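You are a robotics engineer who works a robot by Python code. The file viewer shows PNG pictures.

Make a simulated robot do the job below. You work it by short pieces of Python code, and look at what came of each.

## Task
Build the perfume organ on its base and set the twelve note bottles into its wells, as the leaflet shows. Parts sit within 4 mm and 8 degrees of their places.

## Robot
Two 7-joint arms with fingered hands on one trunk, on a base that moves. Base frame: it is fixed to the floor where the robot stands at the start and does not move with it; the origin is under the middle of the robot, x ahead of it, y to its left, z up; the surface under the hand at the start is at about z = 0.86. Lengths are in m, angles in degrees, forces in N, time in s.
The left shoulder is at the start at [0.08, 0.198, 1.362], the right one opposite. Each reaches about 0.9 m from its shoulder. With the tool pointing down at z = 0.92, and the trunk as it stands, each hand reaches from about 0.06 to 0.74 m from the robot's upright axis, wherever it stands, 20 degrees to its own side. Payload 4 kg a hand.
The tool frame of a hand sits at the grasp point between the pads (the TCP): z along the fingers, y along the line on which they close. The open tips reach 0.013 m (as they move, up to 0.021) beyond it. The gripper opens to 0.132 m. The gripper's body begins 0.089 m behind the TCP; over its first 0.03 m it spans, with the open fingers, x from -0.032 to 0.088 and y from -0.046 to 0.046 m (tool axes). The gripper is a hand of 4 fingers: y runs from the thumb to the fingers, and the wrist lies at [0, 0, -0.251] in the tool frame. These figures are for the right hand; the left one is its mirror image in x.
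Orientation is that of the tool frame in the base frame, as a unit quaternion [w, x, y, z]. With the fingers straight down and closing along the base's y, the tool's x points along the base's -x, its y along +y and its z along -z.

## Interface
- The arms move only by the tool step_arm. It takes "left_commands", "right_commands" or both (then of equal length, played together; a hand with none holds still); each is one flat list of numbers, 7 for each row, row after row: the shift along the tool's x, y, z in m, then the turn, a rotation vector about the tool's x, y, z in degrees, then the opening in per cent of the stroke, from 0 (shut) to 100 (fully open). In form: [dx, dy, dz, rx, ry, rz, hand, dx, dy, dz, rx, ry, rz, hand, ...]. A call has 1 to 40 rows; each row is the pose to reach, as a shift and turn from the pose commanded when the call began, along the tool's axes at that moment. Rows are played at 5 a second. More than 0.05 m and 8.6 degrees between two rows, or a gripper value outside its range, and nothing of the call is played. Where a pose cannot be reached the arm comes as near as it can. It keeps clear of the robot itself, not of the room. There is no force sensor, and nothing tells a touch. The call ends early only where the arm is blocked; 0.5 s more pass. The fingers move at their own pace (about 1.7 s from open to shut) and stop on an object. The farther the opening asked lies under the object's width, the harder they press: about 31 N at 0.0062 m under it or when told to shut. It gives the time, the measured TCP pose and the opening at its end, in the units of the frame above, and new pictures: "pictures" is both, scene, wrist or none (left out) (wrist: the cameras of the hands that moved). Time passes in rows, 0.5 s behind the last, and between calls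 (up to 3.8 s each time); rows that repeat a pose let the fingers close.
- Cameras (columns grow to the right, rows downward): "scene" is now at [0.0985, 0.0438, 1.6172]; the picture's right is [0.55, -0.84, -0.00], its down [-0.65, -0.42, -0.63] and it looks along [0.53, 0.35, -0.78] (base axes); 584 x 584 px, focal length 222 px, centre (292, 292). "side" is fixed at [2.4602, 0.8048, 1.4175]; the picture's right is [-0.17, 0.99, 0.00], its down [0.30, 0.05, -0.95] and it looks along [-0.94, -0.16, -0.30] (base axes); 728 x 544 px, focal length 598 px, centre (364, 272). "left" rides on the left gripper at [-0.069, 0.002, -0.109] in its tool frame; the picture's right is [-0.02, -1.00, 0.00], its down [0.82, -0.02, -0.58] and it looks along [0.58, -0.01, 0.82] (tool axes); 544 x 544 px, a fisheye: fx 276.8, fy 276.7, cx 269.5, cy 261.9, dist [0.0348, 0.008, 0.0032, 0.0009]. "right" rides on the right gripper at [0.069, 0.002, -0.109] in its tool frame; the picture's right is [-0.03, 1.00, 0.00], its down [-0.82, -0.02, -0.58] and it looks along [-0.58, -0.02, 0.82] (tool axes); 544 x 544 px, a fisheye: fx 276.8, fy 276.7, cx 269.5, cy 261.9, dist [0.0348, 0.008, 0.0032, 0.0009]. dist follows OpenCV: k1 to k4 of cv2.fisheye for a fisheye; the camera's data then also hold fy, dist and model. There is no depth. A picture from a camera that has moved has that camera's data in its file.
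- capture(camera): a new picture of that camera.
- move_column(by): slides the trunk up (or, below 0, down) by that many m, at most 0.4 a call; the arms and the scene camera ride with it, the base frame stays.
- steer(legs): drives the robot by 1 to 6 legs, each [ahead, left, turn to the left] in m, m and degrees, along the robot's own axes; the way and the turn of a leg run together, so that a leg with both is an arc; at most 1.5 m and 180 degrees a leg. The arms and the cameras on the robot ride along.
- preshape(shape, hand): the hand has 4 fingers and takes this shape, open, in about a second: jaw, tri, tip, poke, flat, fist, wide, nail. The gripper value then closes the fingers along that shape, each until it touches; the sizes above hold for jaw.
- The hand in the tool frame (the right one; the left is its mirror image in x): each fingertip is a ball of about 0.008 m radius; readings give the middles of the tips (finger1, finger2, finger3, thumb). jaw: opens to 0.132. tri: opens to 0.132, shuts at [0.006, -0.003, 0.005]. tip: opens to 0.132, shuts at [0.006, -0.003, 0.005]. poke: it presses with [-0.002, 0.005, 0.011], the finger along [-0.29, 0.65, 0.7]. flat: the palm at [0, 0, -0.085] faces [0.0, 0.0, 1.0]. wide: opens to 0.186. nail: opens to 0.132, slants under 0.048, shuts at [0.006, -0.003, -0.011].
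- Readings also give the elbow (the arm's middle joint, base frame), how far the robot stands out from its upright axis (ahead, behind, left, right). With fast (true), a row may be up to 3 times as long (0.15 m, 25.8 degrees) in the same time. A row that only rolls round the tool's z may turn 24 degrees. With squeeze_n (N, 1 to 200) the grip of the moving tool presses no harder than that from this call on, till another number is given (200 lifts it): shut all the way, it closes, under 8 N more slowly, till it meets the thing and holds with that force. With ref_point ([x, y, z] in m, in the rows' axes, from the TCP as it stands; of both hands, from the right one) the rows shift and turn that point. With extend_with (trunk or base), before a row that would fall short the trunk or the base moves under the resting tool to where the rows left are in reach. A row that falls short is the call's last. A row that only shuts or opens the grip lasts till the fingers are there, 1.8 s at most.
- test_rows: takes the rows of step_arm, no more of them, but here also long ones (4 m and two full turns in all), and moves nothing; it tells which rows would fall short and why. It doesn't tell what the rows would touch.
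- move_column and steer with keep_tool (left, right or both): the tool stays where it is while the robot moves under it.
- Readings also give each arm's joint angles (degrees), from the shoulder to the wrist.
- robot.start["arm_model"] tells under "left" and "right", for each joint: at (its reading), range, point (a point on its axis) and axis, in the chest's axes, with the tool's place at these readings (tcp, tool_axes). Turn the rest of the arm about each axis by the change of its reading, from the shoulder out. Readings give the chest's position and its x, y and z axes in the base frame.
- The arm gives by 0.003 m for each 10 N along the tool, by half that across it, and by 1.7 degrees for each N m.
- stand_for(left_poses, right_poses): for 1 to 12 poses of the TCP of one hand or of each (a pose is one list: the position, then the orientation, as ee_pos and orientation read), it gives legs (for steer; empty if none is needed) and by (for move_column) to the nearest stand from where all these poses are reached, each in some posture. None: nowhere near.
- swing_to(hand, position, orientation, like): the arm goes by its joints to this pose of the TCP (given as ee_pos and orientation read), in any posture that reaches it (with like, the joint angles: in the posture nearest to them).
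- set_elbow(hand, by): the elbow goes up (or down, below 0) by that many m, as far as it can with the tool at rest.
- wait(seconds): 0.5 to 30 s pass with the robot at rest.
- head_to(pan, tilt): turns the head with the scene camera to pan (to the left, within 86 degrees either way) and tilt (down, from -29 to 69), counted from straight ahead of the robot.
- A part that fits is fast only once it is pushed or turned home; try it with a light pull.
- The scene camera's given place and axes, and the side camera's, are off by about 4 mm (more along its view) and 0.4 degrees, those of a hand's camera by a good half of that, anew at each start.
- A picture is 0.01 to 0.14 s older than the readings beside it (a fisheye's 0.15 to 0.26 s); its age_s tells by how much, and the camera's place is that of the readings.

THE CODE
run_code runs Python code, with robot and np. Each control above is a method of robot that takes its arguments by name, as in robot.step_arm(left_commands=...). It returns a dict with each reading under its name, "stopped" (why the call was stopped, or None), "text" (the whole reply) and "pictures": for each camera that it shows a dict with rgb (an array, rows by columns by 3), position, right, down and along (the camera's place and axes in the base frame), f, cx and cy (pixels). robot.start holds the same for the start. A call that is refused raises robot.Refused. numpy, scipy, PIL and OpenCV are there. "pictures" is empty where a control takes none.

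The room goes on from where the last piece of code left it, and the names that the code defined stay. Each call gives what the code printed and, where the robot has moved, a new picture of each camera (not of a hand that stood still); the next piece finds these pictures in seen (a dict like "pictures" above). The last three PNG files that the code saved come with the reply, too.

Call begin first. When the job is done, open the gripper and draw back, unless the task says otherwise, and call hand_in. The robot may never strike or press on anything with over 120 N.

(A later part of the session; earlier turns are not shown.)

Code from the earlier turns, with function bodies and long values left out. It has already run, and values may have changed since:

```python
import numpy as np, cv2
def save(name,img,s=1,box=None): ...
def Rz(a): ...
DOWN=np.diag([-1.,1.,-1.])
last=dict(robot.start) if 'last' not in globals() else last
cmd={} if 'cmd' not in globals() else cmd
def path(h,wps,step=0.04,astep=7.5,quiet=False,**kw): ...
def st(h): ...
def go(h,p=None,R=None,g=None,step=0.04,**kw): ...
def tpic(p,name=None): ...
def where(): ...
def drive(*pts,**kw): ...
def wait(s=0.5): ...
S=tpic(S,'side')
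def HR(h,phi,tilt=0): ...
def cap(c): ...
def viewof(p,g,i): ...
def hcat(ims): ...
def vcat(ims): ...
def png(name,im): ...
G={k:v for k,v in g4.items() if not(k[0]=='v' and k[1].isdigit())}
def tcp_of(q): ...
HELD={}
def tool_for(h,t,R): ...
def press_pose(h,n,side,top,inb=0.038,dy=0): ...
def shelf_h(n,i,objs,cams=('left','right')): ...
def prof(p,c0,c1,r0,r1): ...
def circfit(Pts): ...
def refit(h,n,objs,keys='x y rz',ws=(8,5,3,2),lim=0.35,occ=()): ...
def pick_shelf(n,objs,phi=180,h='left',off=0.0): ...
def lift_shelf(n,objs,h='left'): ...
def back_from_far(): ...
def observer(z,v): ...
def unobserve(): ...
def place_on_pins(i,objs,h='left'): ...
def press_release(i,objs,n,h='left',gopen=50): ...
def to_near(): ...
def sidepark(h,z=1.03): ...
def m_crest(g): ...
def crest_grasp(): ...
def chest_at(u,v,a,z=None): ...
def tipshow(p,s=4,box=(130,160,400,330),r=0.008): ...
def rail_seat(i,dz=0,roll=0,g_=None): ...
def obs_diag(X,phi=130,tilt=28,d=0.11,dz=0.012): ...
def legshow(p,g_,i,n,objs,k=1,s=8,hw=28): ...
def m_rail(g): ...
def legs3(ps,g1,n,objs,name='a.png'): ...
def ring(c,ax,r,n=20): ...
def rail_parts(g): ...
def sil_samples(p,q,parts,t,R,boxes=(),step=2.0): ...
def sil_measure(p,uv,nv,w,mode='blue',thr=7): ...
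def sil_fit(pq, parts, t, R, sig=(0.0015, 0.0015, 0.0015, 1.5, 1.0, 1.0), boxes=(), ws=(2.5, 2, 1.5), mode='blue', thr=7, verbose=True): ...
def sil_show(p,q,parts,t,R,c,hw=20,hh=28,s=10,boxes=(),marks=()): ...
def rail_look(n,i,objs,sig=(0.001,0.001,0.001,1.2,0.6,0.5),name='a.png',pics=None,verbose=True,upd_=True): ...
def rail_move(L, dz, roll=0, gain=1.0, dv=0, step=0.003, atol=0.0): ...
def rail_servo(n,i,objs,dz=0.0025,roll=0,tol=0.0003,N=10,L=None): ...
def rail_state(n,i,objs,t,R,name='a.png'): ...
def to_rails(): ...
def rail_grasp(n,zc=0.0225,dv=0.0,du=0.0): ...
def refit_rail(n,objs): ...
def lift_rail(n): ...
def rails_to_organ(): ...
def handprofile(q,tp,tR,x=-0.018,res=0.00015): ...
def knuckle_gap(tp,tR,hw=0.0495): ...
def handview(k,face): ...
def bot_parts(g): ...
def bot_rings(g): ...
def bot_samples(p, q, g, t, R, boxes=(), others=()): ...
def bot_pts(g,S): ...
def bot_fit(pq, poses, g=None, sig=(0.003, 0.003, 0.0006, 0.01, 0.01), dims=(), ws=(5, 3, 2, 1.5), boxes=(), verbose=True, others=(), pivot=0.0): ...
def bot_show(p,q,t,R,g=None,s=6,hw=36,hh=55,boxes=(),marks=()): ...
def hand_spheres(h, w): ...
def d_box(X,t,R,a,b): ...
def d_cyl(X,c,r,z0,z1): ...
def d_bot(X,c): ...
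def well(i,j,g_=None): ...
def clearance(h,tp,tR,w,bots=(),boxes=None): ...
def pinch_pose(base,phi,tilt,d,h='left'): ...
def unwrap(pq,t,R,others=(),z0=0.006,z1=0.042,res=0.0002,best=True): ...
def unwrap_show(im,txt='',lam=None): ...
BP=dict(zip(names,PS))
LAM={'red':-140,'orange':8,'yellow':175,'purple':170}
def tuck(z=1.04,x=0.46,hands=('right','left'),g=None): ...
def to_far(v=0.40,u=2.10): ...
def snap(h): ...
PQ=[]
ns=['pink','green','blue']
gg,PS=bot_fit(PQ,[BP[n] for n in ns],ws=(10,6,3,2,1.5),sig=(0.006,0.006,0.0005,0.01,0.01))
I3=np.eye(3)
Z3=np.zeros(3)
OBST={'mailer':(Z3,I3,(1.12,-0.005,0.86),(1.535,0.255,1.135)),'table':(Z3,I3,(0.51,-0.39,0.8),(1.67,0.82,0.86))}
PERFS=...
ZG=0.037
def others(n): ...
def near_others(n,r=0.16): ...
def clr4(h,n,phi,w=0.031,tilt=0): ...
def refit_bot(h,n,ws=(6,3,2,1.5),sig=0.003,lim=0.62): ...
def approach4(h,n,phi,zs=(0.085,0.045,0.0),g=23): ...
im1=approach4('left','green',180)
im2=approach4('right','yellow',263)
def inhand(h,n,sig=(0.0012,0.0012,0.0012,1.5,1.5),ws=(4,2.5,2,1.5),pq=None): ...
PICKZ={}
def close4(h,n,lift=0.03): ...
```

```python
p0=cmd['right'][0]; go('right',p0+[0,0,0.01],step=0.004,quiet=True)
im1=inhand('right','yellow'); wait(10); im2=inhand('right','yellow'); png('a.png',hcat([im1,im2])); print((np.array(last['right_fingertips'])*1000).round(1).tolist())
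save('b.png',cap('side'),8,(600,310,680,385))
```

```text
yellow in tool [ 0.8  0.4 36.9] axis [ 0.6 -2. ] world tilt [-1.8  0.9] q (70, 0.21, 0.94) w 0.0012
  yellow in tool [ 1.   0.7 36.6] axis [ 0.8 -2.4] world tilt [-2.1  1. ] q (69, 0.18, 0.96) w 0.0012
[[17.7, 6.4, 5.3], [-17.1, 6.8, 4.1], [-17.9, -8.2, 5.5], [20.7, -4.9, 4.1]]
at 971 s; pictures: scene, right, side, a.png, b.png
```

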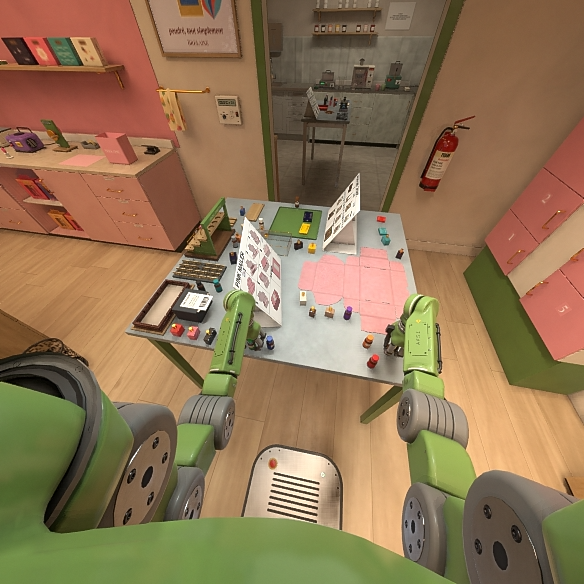

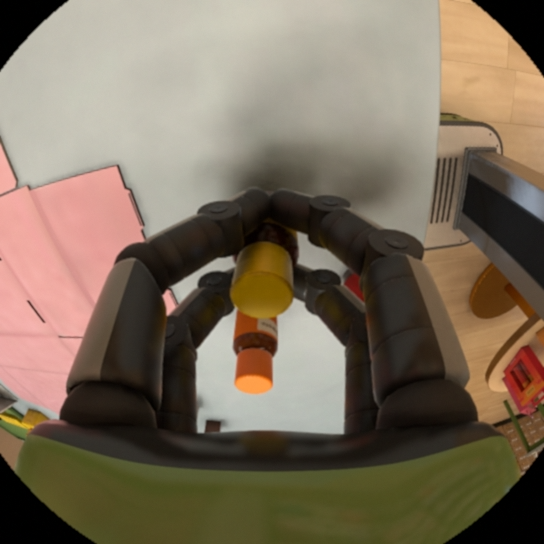

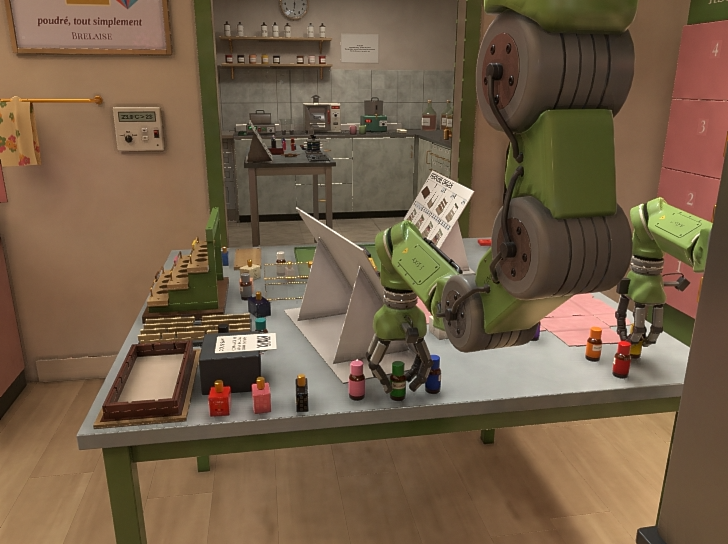

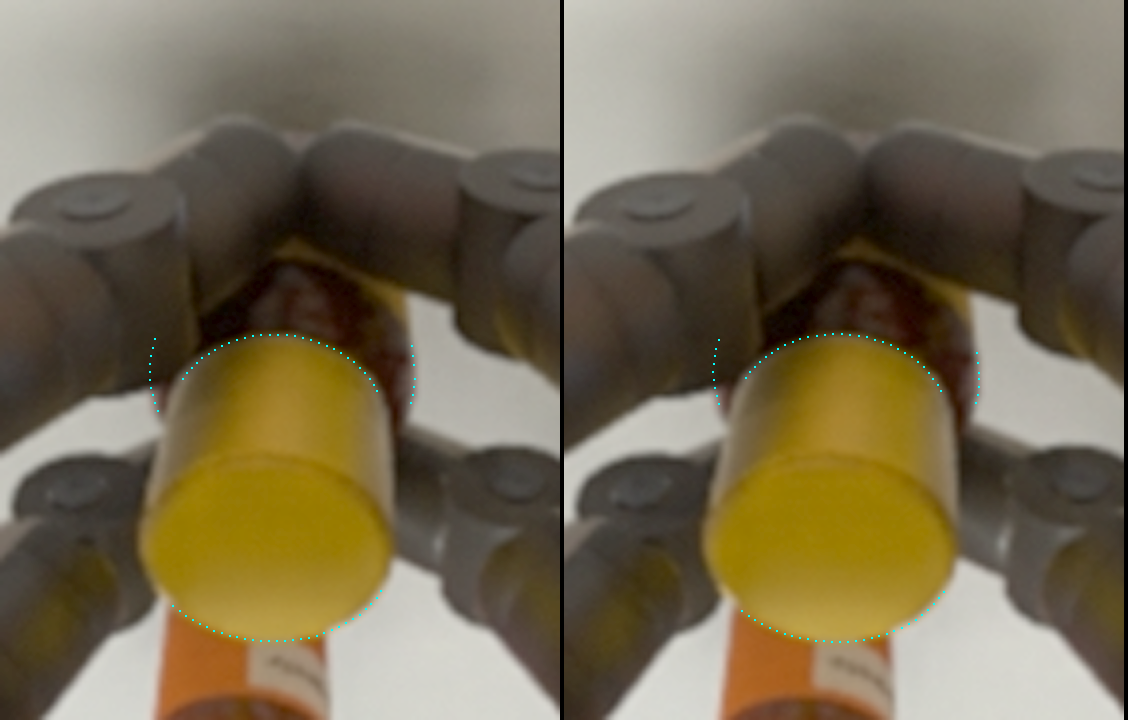

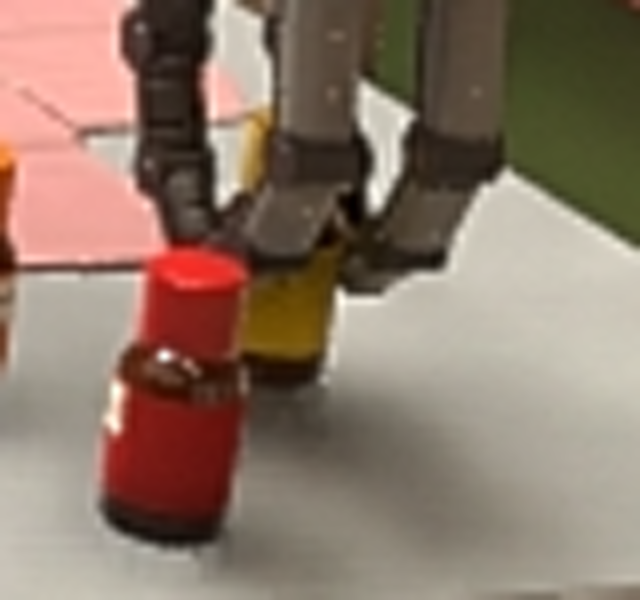

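```python
def close4(h,n,lift=0.012):
    p,q,t=refit_bot.last if refit_bot.last[0]['cam']==h else refit_bot(h,n); tp,tR=tcp_of(q)
    go(h,g=0,squeeze_n=12,quiet=True); PICKZ[h]=tp[2]-0.8602
    HELD[h]=(n,np.array([0,0,PICKZ[h]]),tR.T@Rz(LAM[n]))
    p0=cmd[h][0]; path(h,[(p0+[0,0,lift],None,None,0.004)],quiet=True)
    im=inhand(h,n); assert abs(HELD[h][1][2]-PICKZ[h])<0.004 and bot_fit.q[2]>0.6; return im
im1=close4('left','green')
for h in('left','right'):
    p0=cmd[h][0]; go(h,np.r_[p0[:2],1.0],step=0.02,quiet=True)
im2=inhand('left','green'); im3=inhand('right','yellow'); png('a.png',hcat([im1,im2,im3]))
ps=cap('side'); 
png('b.png',vcat([cv2.resize(p['rgb'][295:420,330:660],None,fx=4,fy=4,interpolation=cv2.INTER_CUBIC) for p in (S if isinstance(S,dict) and 'rgb' in S else ps,ps)]))
```

```text
green moved [ 1.3 -1.   0.7] q (227, 0.4, 0.77) tcp-cmd [ 0.6  0.7 -1.8] base in tool [-0.9 -1.6 34.5]
  green in tool [-0.5 -0.4 33.9] axis [ 0.  -1.2] world tilt [-0.2 -1.3] q (75, 0.28, 0.84) w 0.0044
  green in tool [-1.1 -0.6 33.3] axis [-0.1 -1.3] world tilt [-0.1 -1.3] q (77, 0.29, 0.9) w 0.0043
  yellow in tool [ 1.   0.3 36.8] axis [ 0.7 -2. ] world tilt [-1.8  1. ] q (69, 0.17, 1.0) w 0.0012
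at 980 s; pictures: scene, right, left, side, a.png, b.png
```

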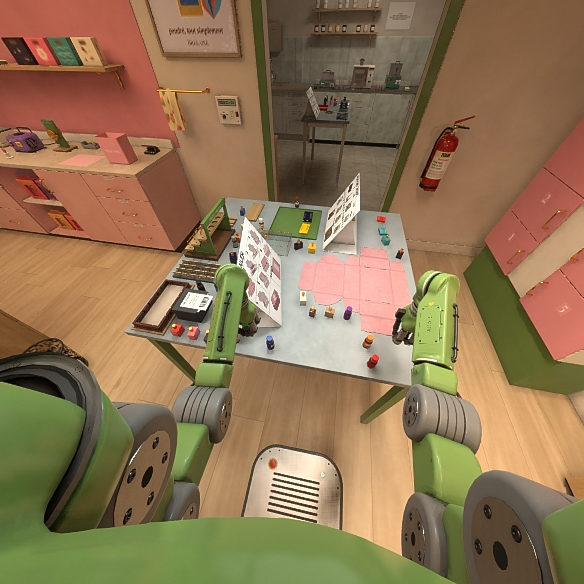

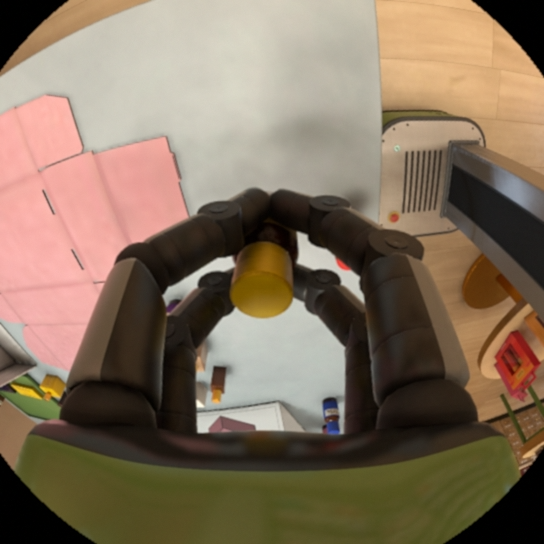

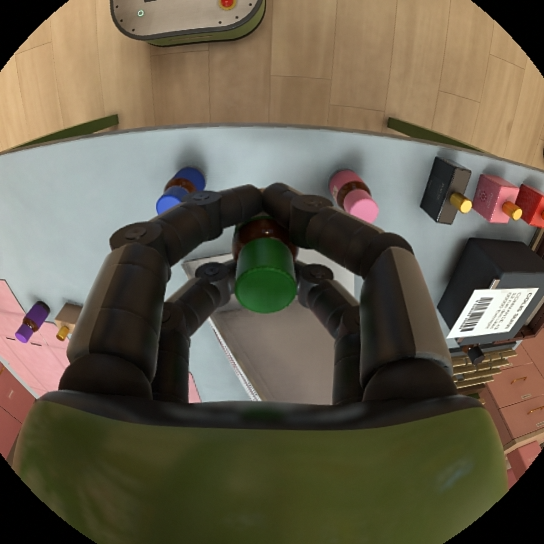

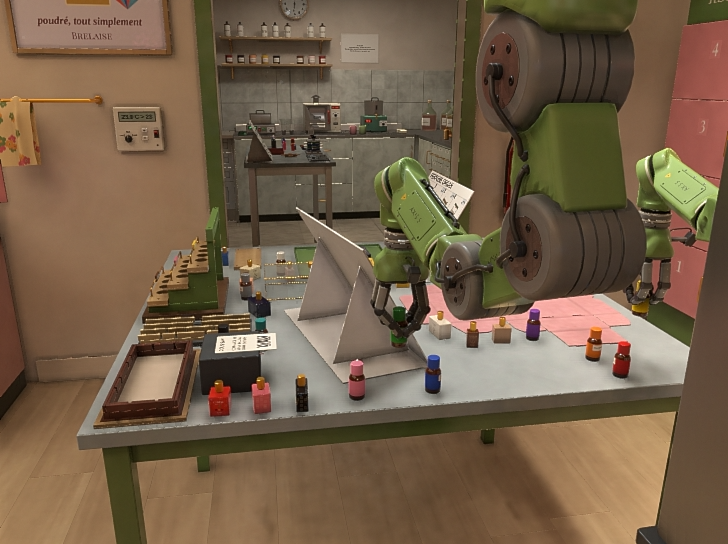

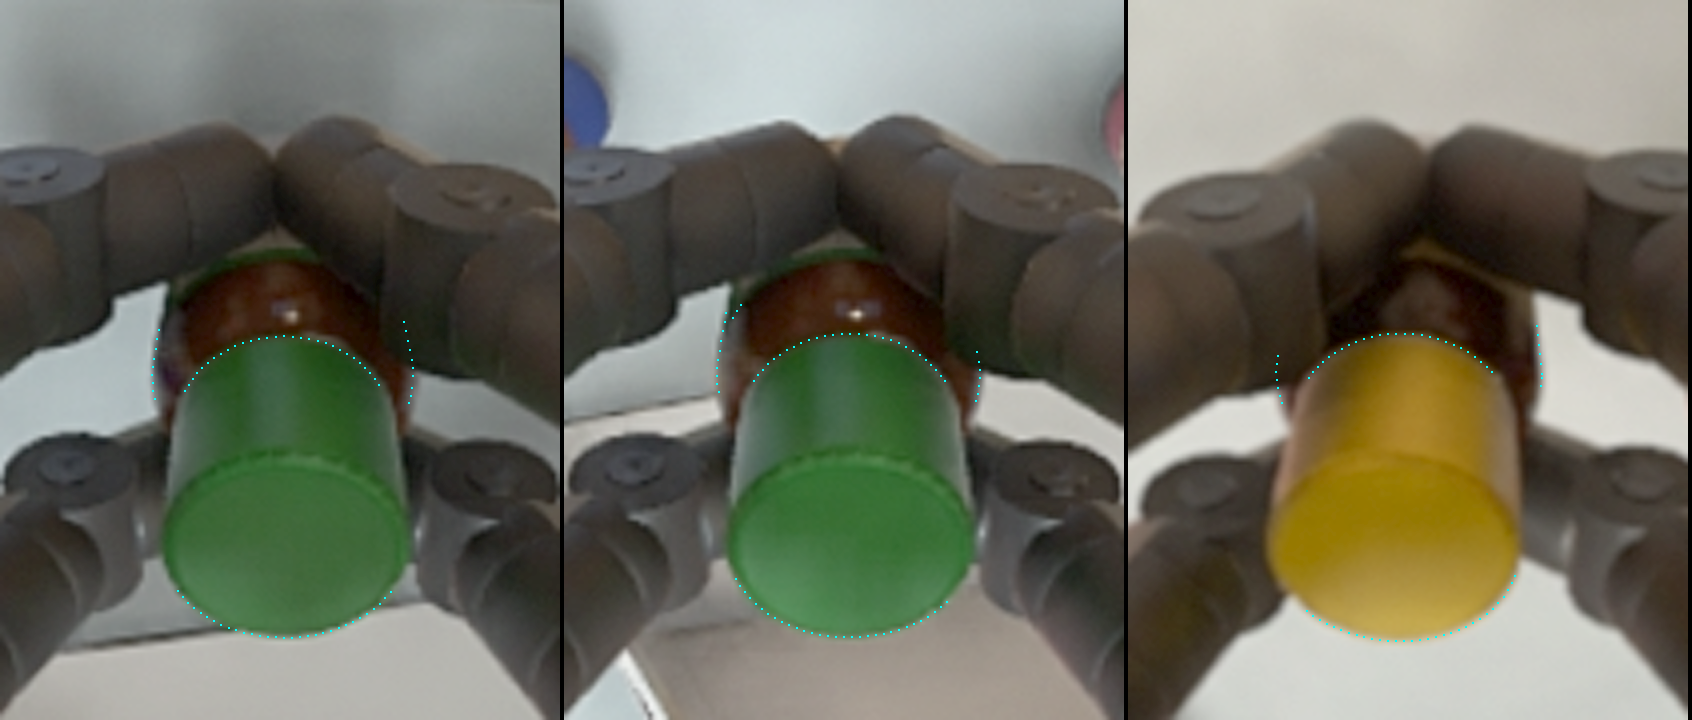

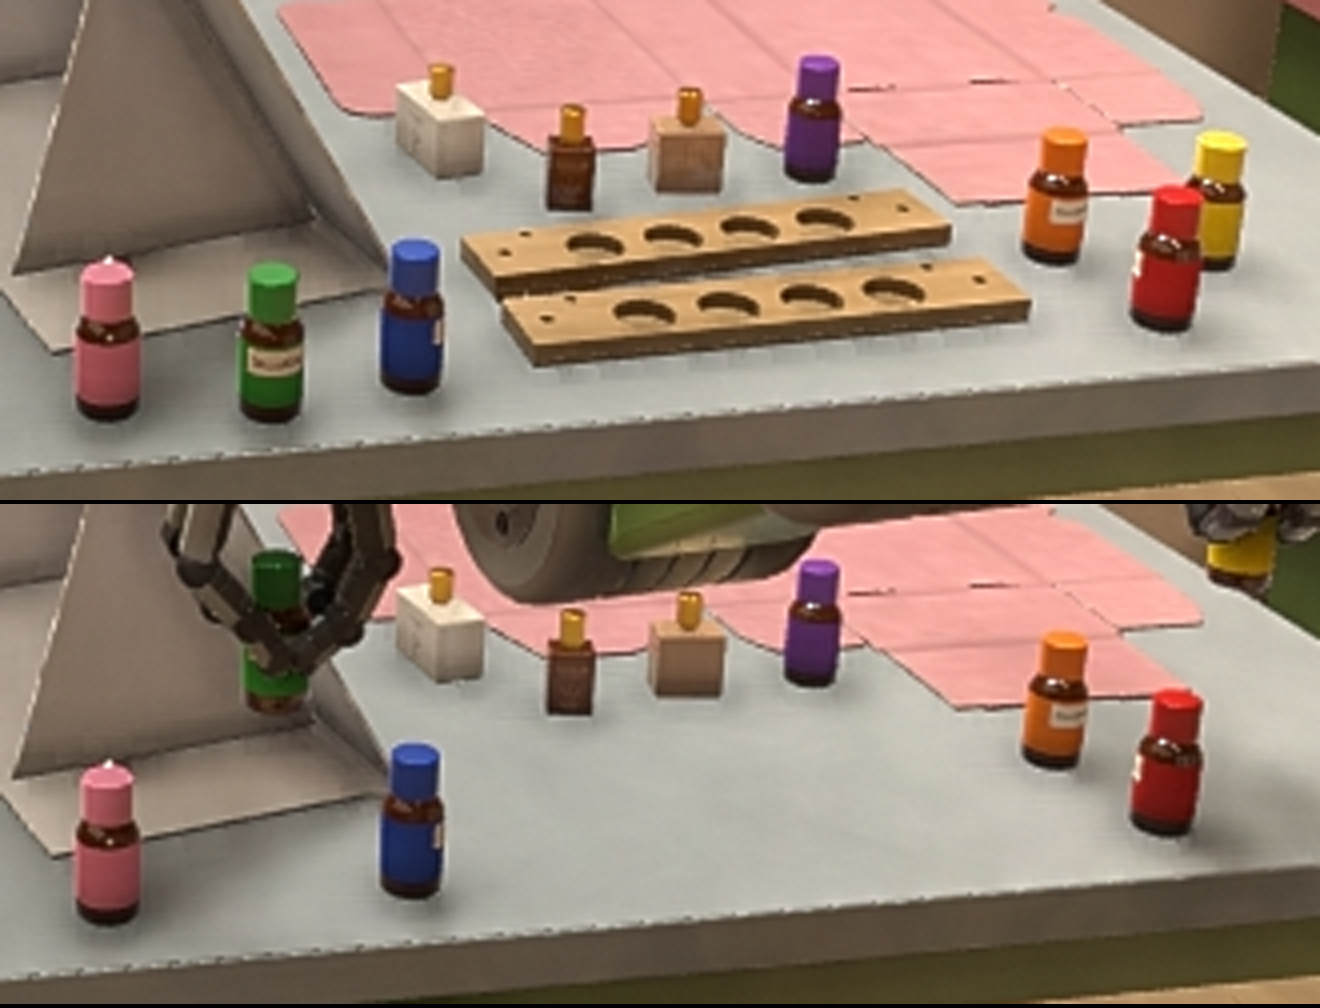

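```python
def back_from_far(u=0.66,v=-0.81):
    w=where(); drive((2.08,w[1]-0.15,110),(2.06,-0.55,100),(2.02,-0.82,100),(1.45,-0.89,90),(u,-0.87,90),(u,v,90))
tuck(); back_from_far()
im1=inhand('left','green'); im2=inhand('right','yellow')
```

```text
robot [  2.078   0.247 109.7  ] out [0.519, 0.275, 0.276, 0.278]
robot [ 2.043 -0.532 98.5  ] out [0.517, 0.275, 0.276, 0.277]
robot [  2.018  -0.825 100.3  ] out [0.516, 0.275, 0.276, 0.278]
robot [ 1.447 -0.888 90.3  ] out [0.519, 0.275, 0.275, 0.28]
robot [ 0.664 -0.875 90.   ] out [0.52, 0.275, 0.275, 0.28]
robot [ 0.659 -0.804 90.3  ] out [0.525, 0.275, 0.276, 0.278]
  green in tool [-1.  -0.5 33.3] axis [-0.1 -1.5] world tilt [-1.3 -0.4] q (74, 0.28, 0.92) w 0.0041
  yellow in tool [ 0.8  0.6 36.7] axis [ 0.7 -3. ] world tilt [ 2.9 -1.4] q (71, 0.29, 0.82) w 0.0009
at 1005 s; pictures: scene, right, left, side
```

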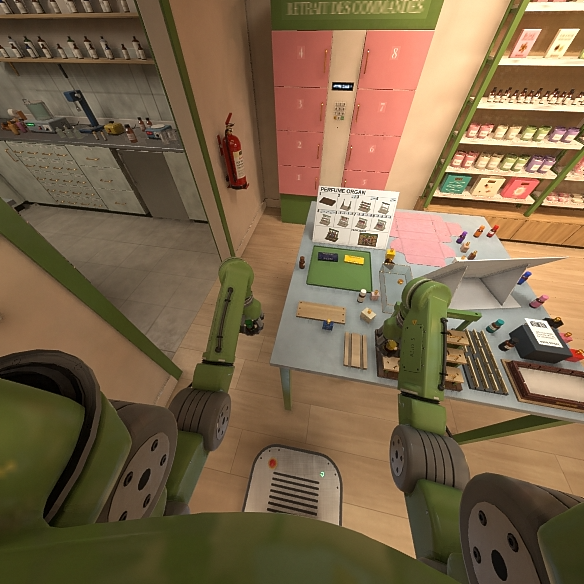

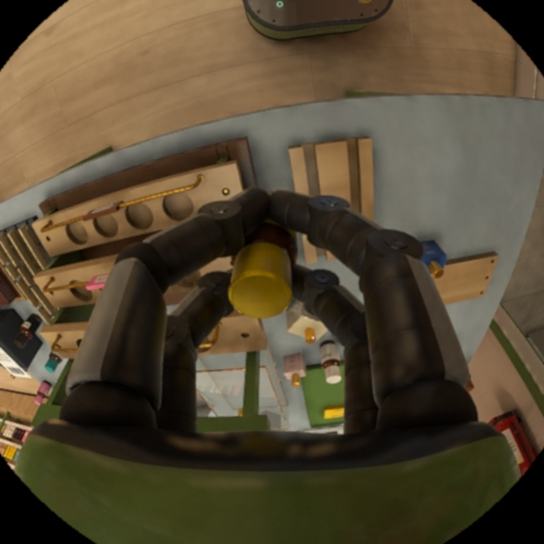

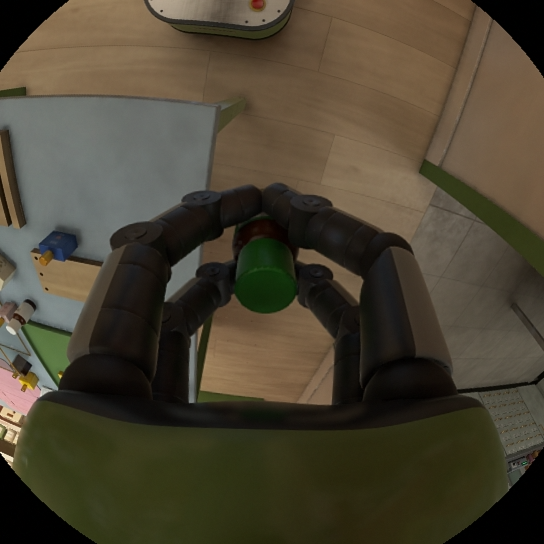

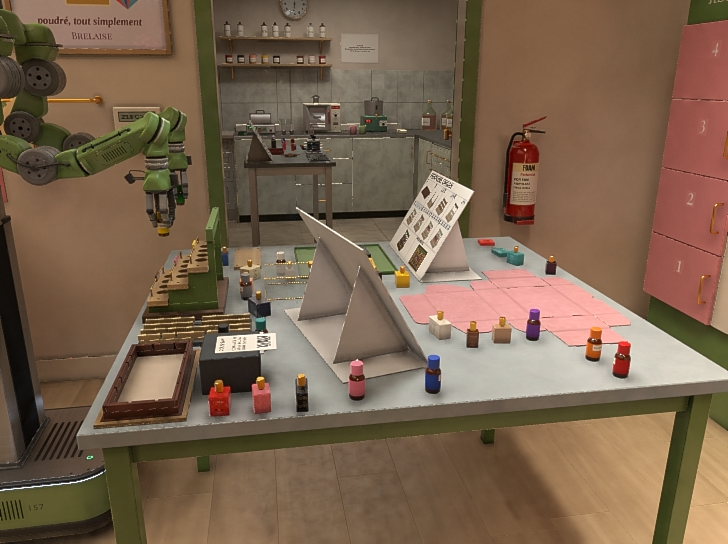

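```python
def setdown4(h,xy,lam=-91,up=0.10):
    n=HELD[h][0]; t=np.array([xy[0],xy[1],0.8602]); pt,Rt=tool_for(h,t,Rz(lam)); pt[2]=0.8602+min(HELD[h][1][2],PICKZ[h])-0.0007
    BP[n]=(t,I3); LAM[n]=lam; c=list(clearance(h,pt,Rt,0.031,others(n),OBST).items())[:3]; print(n,'clear',c); assert c[0][1]>5
    path(h,[(np.r_[pt[:2],cmd[h][0][2]],Rt,None,0.04),(pt+[0,0,0.012],Rt,None,0.02),(pt,Rt,None,0.003)],quiet=True)
    go(h,g=8,quiet=True,squeeze_n=12); go(h,g=23,quiet=True); HELD.pop(h)
    path(h,[(pt+[0,0,0.05],None,None,0.012)],quiet=True); p,q,tt=refit_bot(h,n); im=bot_show(p,q,tt,I3,s=4,hw=70,hh=80)
    path(h,[(pt+[0,0,up],None,None,0.03)],quiet=True); return im
OBST['rack']=(Z3,I3,(0.775,-0.37,0.86),(0.875,-0.19,0.89))
im1=setdown4('right',(0.715,-0.31)); tuck(hands=('right',))
im2=setdown4('left',(0.615,-0.31)); png('a.png',hcat([im1,im2]))
```

```text
yellow clear [('table', 21.7), ('rack', 30.2), ('pblue', 40.6)]
  yellow moved [-1.2  2.8 -0. ] q (14, 0.5, 0.64) tcp-cmd [ 0.8 -2.3  2.3] base in tool [ 1.7  8.3 88. ]
Traceback (most recent call last):
  File "code144", line 9, in <module>
    im1=setdown4('right',(0.715,-0.31)); tuck(hands=('right',))
  File "code144", line 6, in setdown4
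    path(h,[(pt+[0,0,0.05],None,None,0.012)],quiet=True); p,q,tt=refit_bot(h,n); im=bot_show(p,q,tt,I3,s=4,hw=70,hh=80)
                                                                 ~~~~~~~~~^^^^^
  File "code139", line 18, in refit_bot
    if bot_fit.q[2]<lim or bot_fit.q[0]<50: png('a.png',bot_show(p,q,t,I3,s=5,hw=70,hh=90)); raise RuntimeError('poor bottle fit')
                                                                                             ^^^^^^^^^^^^^^^^^^^^^^^^^^^^^^^^^^^^^
RuntimeError: poor bottle fit
at 1015 s; pictures: scene, right, side, a.png
```

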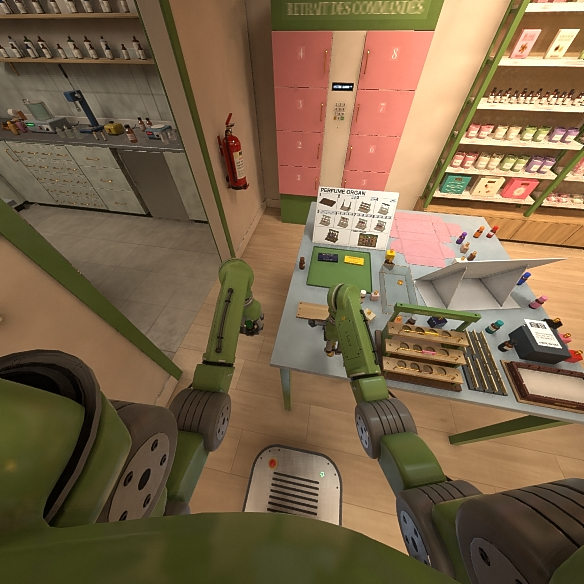

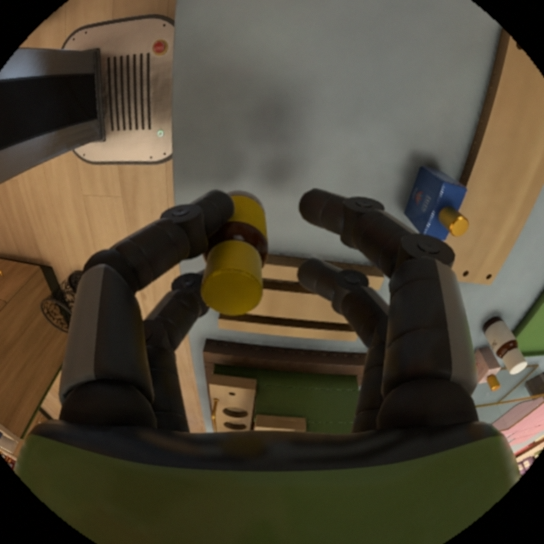

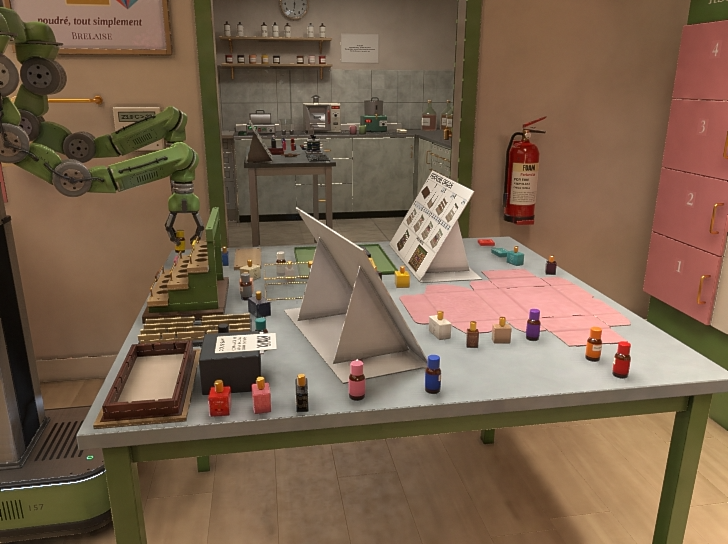

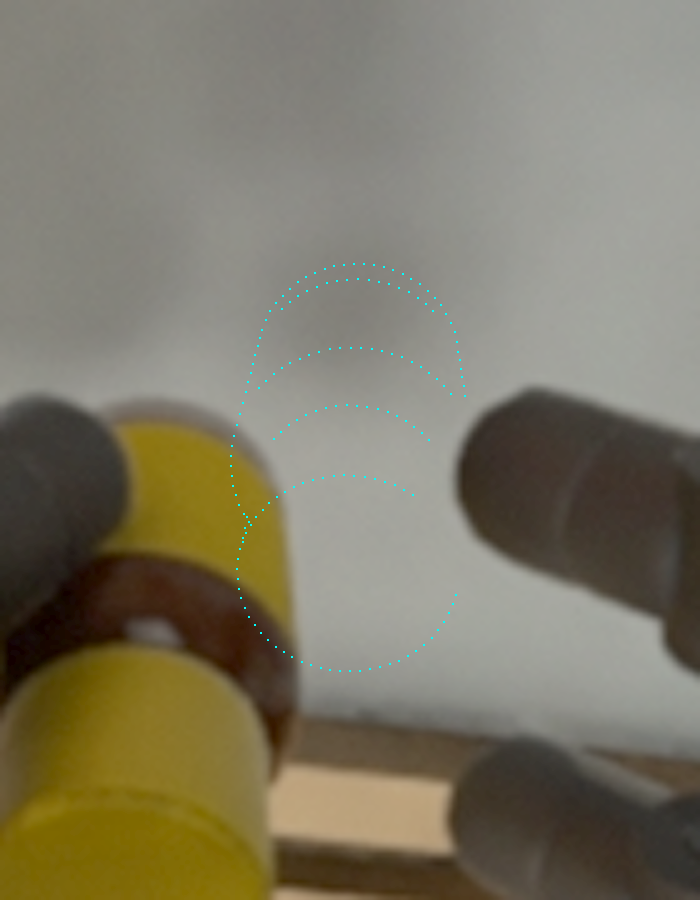

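```python
p,q,_=refit_bot.last; tp,tR=tcp_of(q)
p2=tpic(seen['right'],'right'); p2['hands']=p['hands']; q2=viewof(p2,G,99)
ims=[]
for pp,qq in((p,q),(p2,q2)):
    tp,tR=tcp_of(qq); best=None
    for y in(-0.011,-0.014,-0.017):
        gg,PS=bot_fit([(pp,qq)],[(tp+tR@[0.0,y,0.037],tR@DOWN)],ws=(8,5,3,2,1.5),sig=(0.002,0.002,0.002,4,4),verbose=False,pivot=0.035); t,R=PS[0]
        print((tR.T@(t-tp)*1000).round(1),np.degrees(tR.T@R[:,2]).round(1),'world',t,np.degrees(R[:2,2]).round(1),bot_fit.q)
        if best is None or bot_fit.q[2]*bot_fit.q[0]>best[0]: best=(bot_fit.q[2]*bot_fit.q[0],t,R)
    ims.append(bot_show(pp,qq,best[1],best[2],s=4,hw=70,hh=90))
print(np.array(last['right_fingertips'])*1000); png('a.png',hcat(ims))
```

```text
[  0.8 -16.2  37.9] [  1.3   2.9 -57.2] world [ 0.718  -0.3289  0.9114] [-1.4  5.6] (173, 0.25, 0.94)
[  0.8 -16.2  38. ] [  1.3   2.9 -57.2] world [ 0.718  -0.329   0.9113] [-1.4  5.6] (174, 0.25, 0.94)
[  0.8 -16.3  38. ] [  1.3   2.9 -57.2] world [ 0.718  -0.329   0.9113] [-1.4  5.6] (174, 0.27, 0.94)
[  0.8 -16.2  37.8] [  1.3   2.9 -57.2] world [ 0.7179 -0.3289  0.9115] [-1.4  5.6] (166, 0.25, 0.95)
[  0.8 -16.3  38. ] [  1.3   2.9 -57.2] world [ 0.7179 -0.329   0.9113] [-1.4  5.6] (173, 0.28, 0.94)
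[  0.8 -16.3  38. ] [  1.3   2.9 -57.2] world [ 0.718  -0.329   0.9113] [-1.4  5.6] (171, 0.27, 0.95)
[[ 17.9  22.2   5.4]
 [-17.7  21.    4.9]
 [-18.4 -22.2   4.8]
 [ 18.4 -22.1   5. ]]
at 1015 s; pictures: a.png
```

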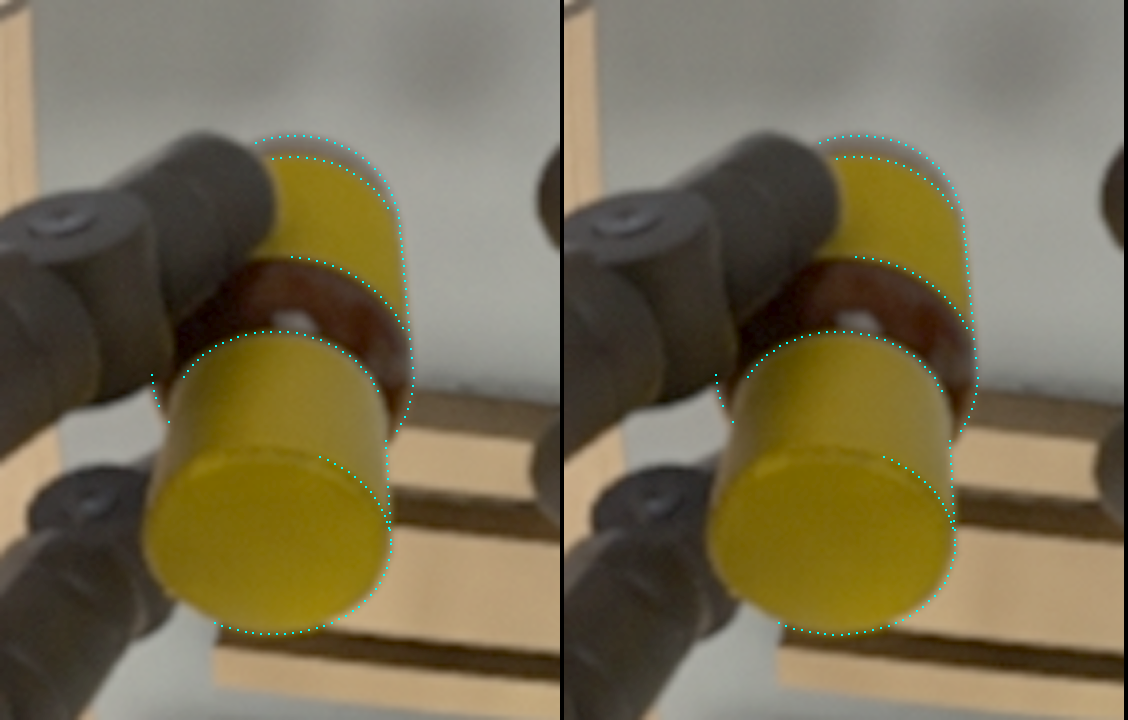

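```python
tp,tR=tcp_of(q2); _,t,R=best
R=R@Rz(0)
# keep the label axis
lab=Rz(LAM['yellow'])[:,0]; ax=R[:,2]; ex=lab-ax*(lab@ax); ex/=np.linalg.norm(ex); R=np.c_[ex,np.cross(ax,ex),ax]
HELD['right']=('yellow',tR.T@(t-tp)+[0,0.0057,0],tR.T@R)
tgt=np.array([0.715,-0.315,0.8602])
pt,Rt=tool_for('right',tgt+[0,0,0.005],Rz(LAM['yellow']))
path('right',[(pt,Rt,13,0.012)],quiet=True)
im=inhand('right','yellow',sig=(0.002,0.002,0.002,3,3),ws=(6,4,2.5,1.5)); png('a.png',im); print(np.array(last['right_fingertips'])*1000)
```

```text
yellow in tool [ 0.4 -6.2 37.1] axis [ 2.4 -0.8] world tilt [-0.6 -4.2] q (151, 0.22, 0.91) w 0.0153
[[ 18.   13.8   4.4]
 [-17.5  13.9   4.5]
 [-18.1 -13.9   4.1]
 [ 19.3 -15.3   5.2]]
at 1017 s; pictures: scene, right, side, a.png
```

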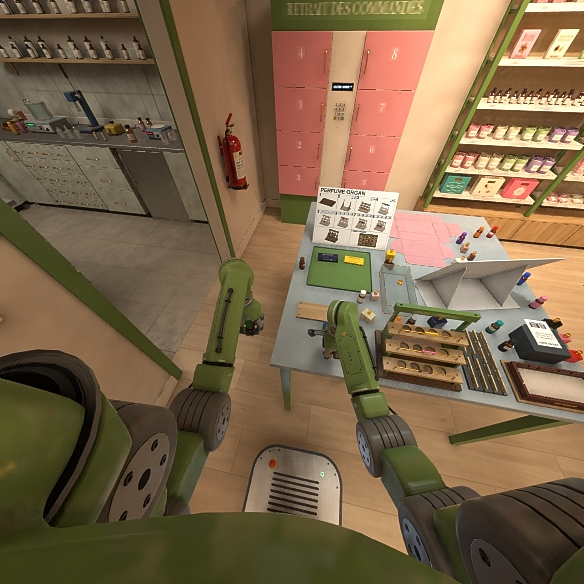

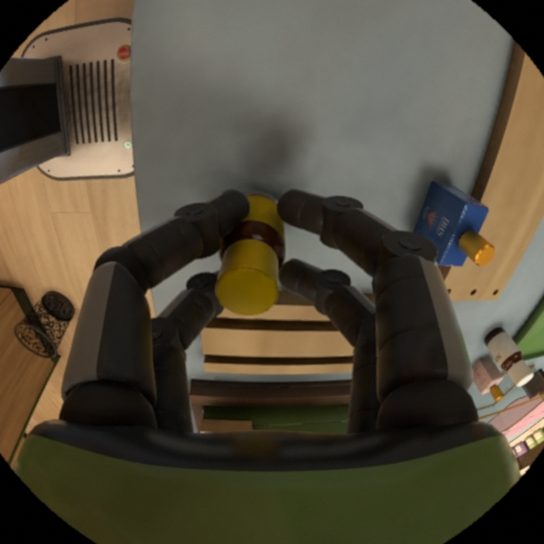

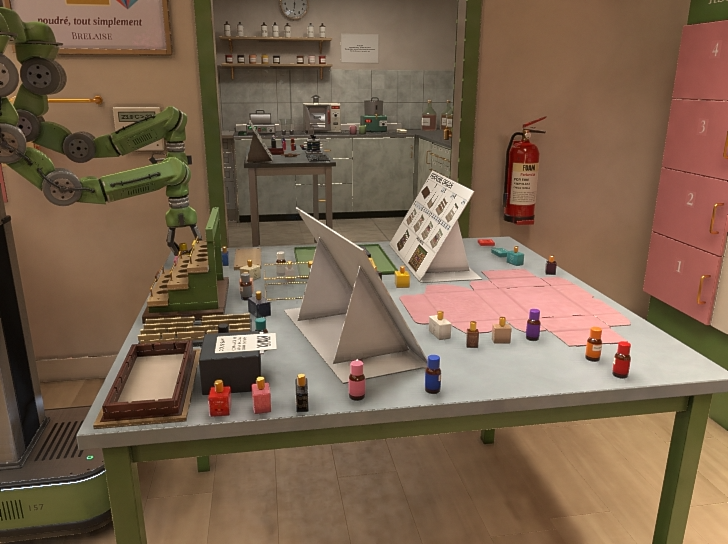

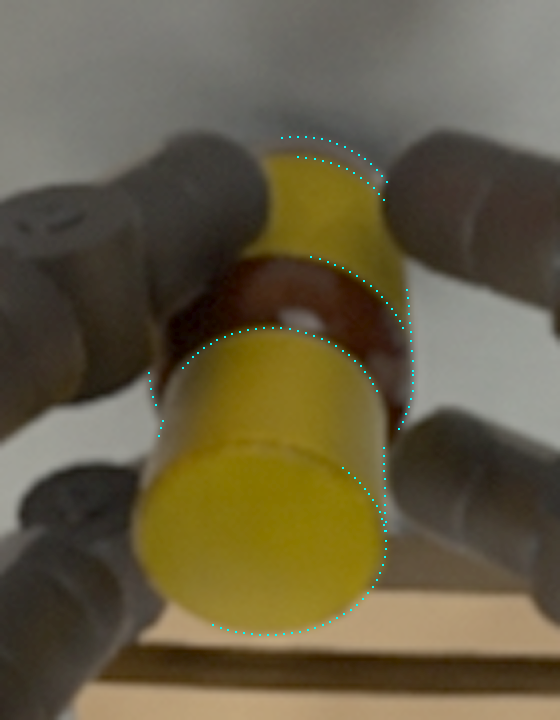

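```python
go('right',g=16,quiet=True); n_,th,Rh=HELD['right']; HELD['right']=(n_,th+[0,-0.0035,0],Rh)
im0=inhand('right','yellow',sig=(0.002,0.002,0.002,3,3),ws=(6,4,2.5,1.5)); print(np.array(last['right_fingertips'])*1000)
pt,Rt=tool_for('right',tgt+[0,0,0.003],Rz(LAM['yellow'])); go('right',pt,Rt,step=0.003,quiet=True)
im1=inhand('right','yellow',sig=(0.002,0.002,0.002,3,3))
pt,Rt=tool_for('right',tgt,Rz(LAM['yellow'])); ey=Rt[:,1]*[1,1,0]
path('right',[(pt,Rt),(pt+[0,0,-0.005],Rt),(pt+[0,0,-0.009]-0.003*ey,Rt)],step=0.001,quiet=True)
im2=inhand('right','yellow',sig=(0.002,0.003,0.003,3,3),ws=(8,5,3,1.5)); st('right'); png('a.png',hcat([im0,im1,im2]))
```

```text
yellow in tool [  2.5 -14.   34.9] axis [1.  3.9] world tilt [0.2 0.6] q (144, 0.24, 0.81) w 0.022
[[ 18.5  18.3   5.2]
 [-18.1  19.    5. ]
 [-17.8 -19.8   4.2]
 [ 19.3 -18.7   5.5]]
  yellow in tool [  0.5 -12.8  38.5] axis [1.  3.7] world tilt [-0.1 -0.3] q (158, 0.26, 0.96) w 0.0214
  yellow in tool [  1.4 -13.8  33.5] axis [-0.2  8.4] world tilt [0.6 4.6] q (86, 0.56, 0.67) w 0.0202
right at [ 0.7174 -0.3127  0.8928] err mm [ 2.2 -5.1  2.4] deg [ 0.3 -0.1 -0.1] w 0.0202 q [-18.7, -0.9, 30.2, 69.0, 141.6, 115.4, 153.5]
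at 1023 s; pictures: scene, right, side, a.png
```

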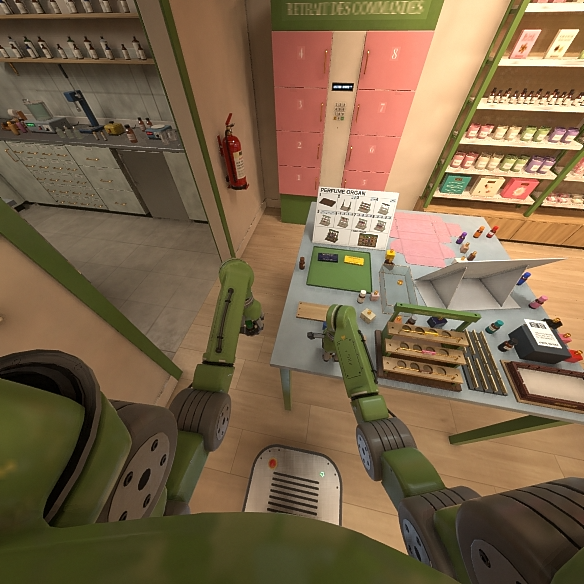

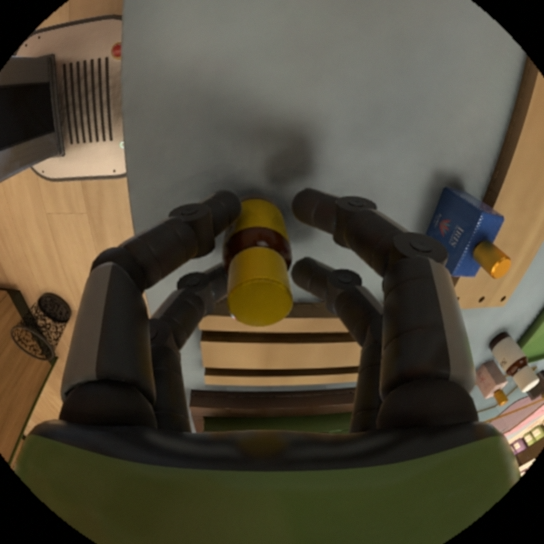

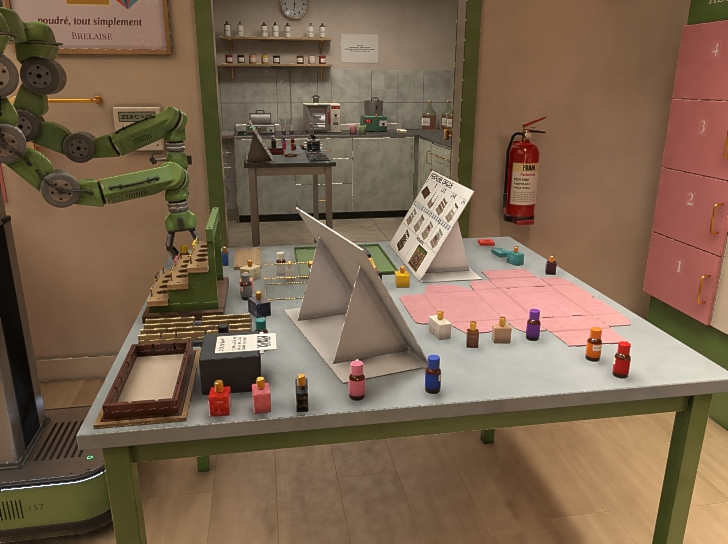

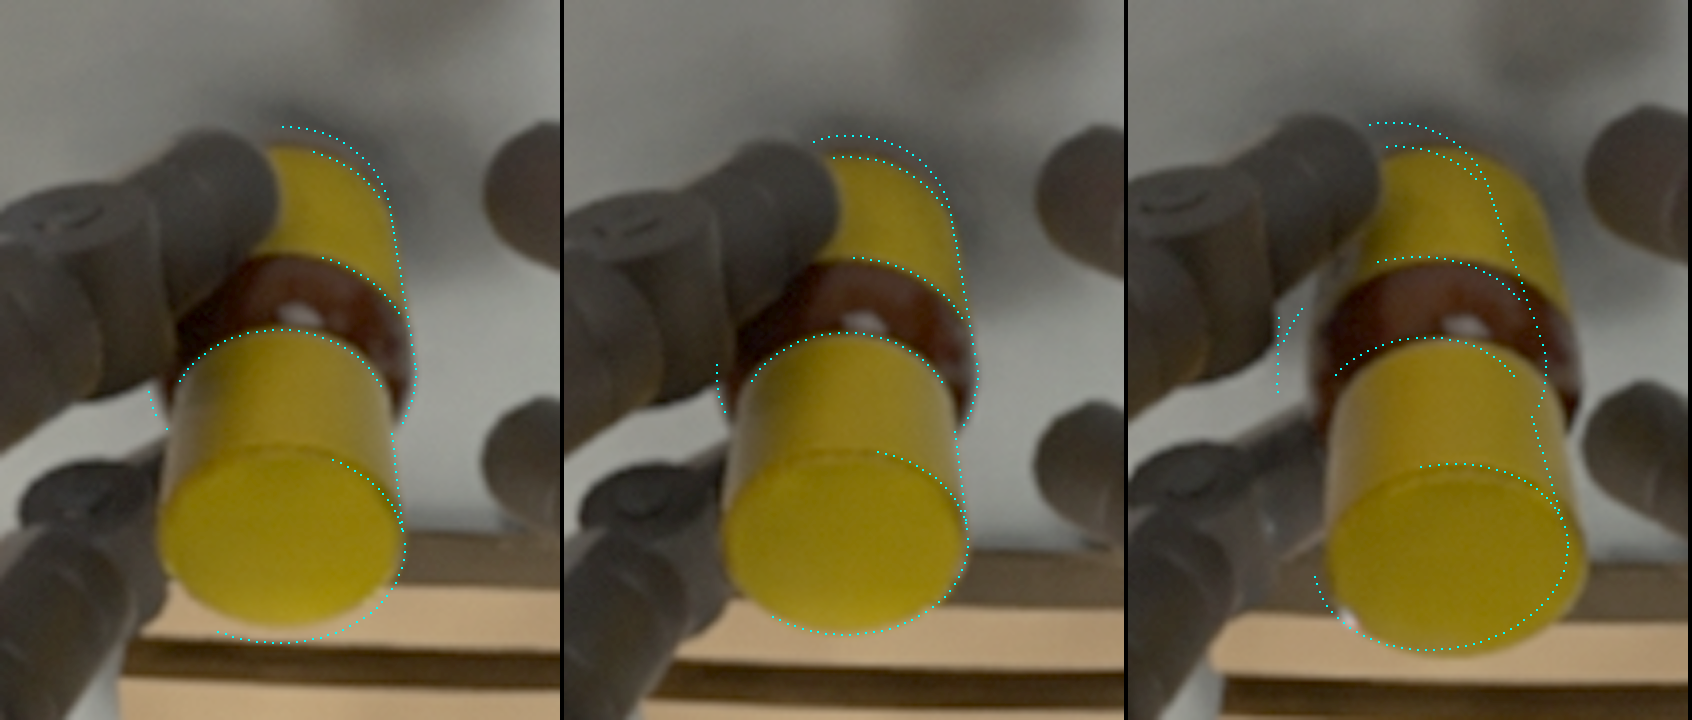

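```python
def stand_fit(h,n,guess,show=True):
    p,q=snap(h); tp,tR=tcp_of(q); best=None
    for dy in(0,-0.005,0.005):
        t0=np.r_[(tp+tR@(np.array(guess)+[0,dy,0]))[:2],0.8602]
        gg,PS=bot_fit([(p,q)],[(t0,I3)],ws=(8,5,3,2,1.5),sig=(0.003,0.003,0.001,2,2),verbose=False,pivot=0.0); sc=bot_fit.q[0]*bot_fit.q[2]
        if best is None or sc>best[0]: best=(sc,PS[0],bot_fit.q)
    t,R=best[1]; tips=np.array(last[h+'_fingertips']); X=tips@tR.T+tp-t; X=X@R
    print(' ',n,'base',t,'tilt',np.degrees(R[:2,2]).round(1),'in tool',(tR.T@(t-tp)*1000).round(1),'pad gaps',((np.hypot(X[:,0],X[:,1])-0.0226)*1000).round(1),'q',best[2],'tcp-cmd',((tp-cmd[h][0])*1000).round(1))
    stand_fit.last=(t,R,tp,tR); return bot_show(p,q,t,R,s=4,hw=70,hh=90)
png('a.png',stand_fit('right','yellow',(0,-0.006,0.033)))
```

```text
yellow base [ 0.7151 -0.3176  0.8611] tilt [-0.4 -0. ] in tool [ 0.8 -7.  31.3] pad gaps [ 6.4  8.4  0.8 -0.2] q (191, 0.26, 0.88) tcp-cmd [ 0.6 -5.   2.4]
at 1024 s; pictures: scene, side, a.png
```

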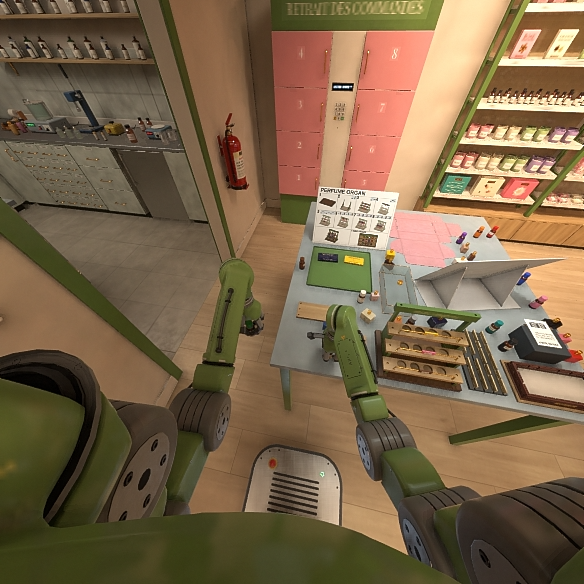

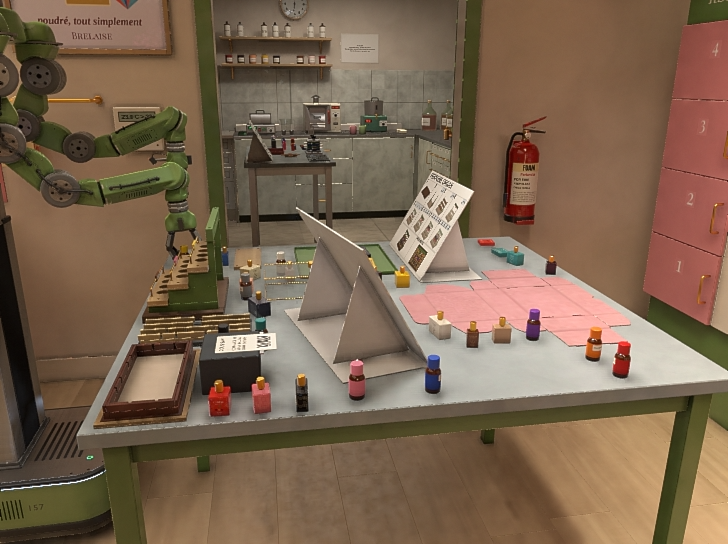

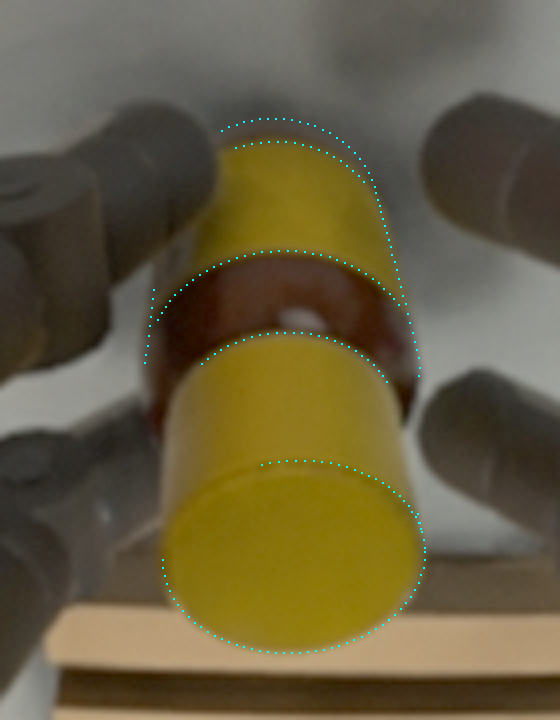

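```python
p0,R0=cmd['right']; ey=R0[:,1]*[1,1,0]
go('right',p0-0.004*ey+[0,0,-0.001],step=0.001,quiet=True); im0=stand_fit('right','yellow',(0,-0.003,0.031))
go('right',g=25,quiet=True); go('right',cmd['right'][0]+[0,0,0.01],step=0.004,quiet=True); im1=stand_fit('right','yellow',(0,-0.003,0.041)); png('a.png',hcat([im0,im1]))
```

```text
yellow base [ 0.7154 -0.3178  0.8607] tilt [-0.4 -0. ] in tool [ 0.1 -4.4 30.9] pad gaps [4.8 6.  1.8 2. ] q (191, 0.24, 0.88) tcp-cmd [-0.  -3.8  2.4]
  yellow base [ 0.7146 -0.3183  0.8612] tilt [-0.6  0. ] in tool [-0.4 -5.4 40.6] pad gaps [ 9.1 11.1  4.8  6.2] q (202, 0.27, 0.9) tcp-cmd [-1.3 -4.1  2.6]
at 1028 s; pictures: scene, right, side, a.png
```

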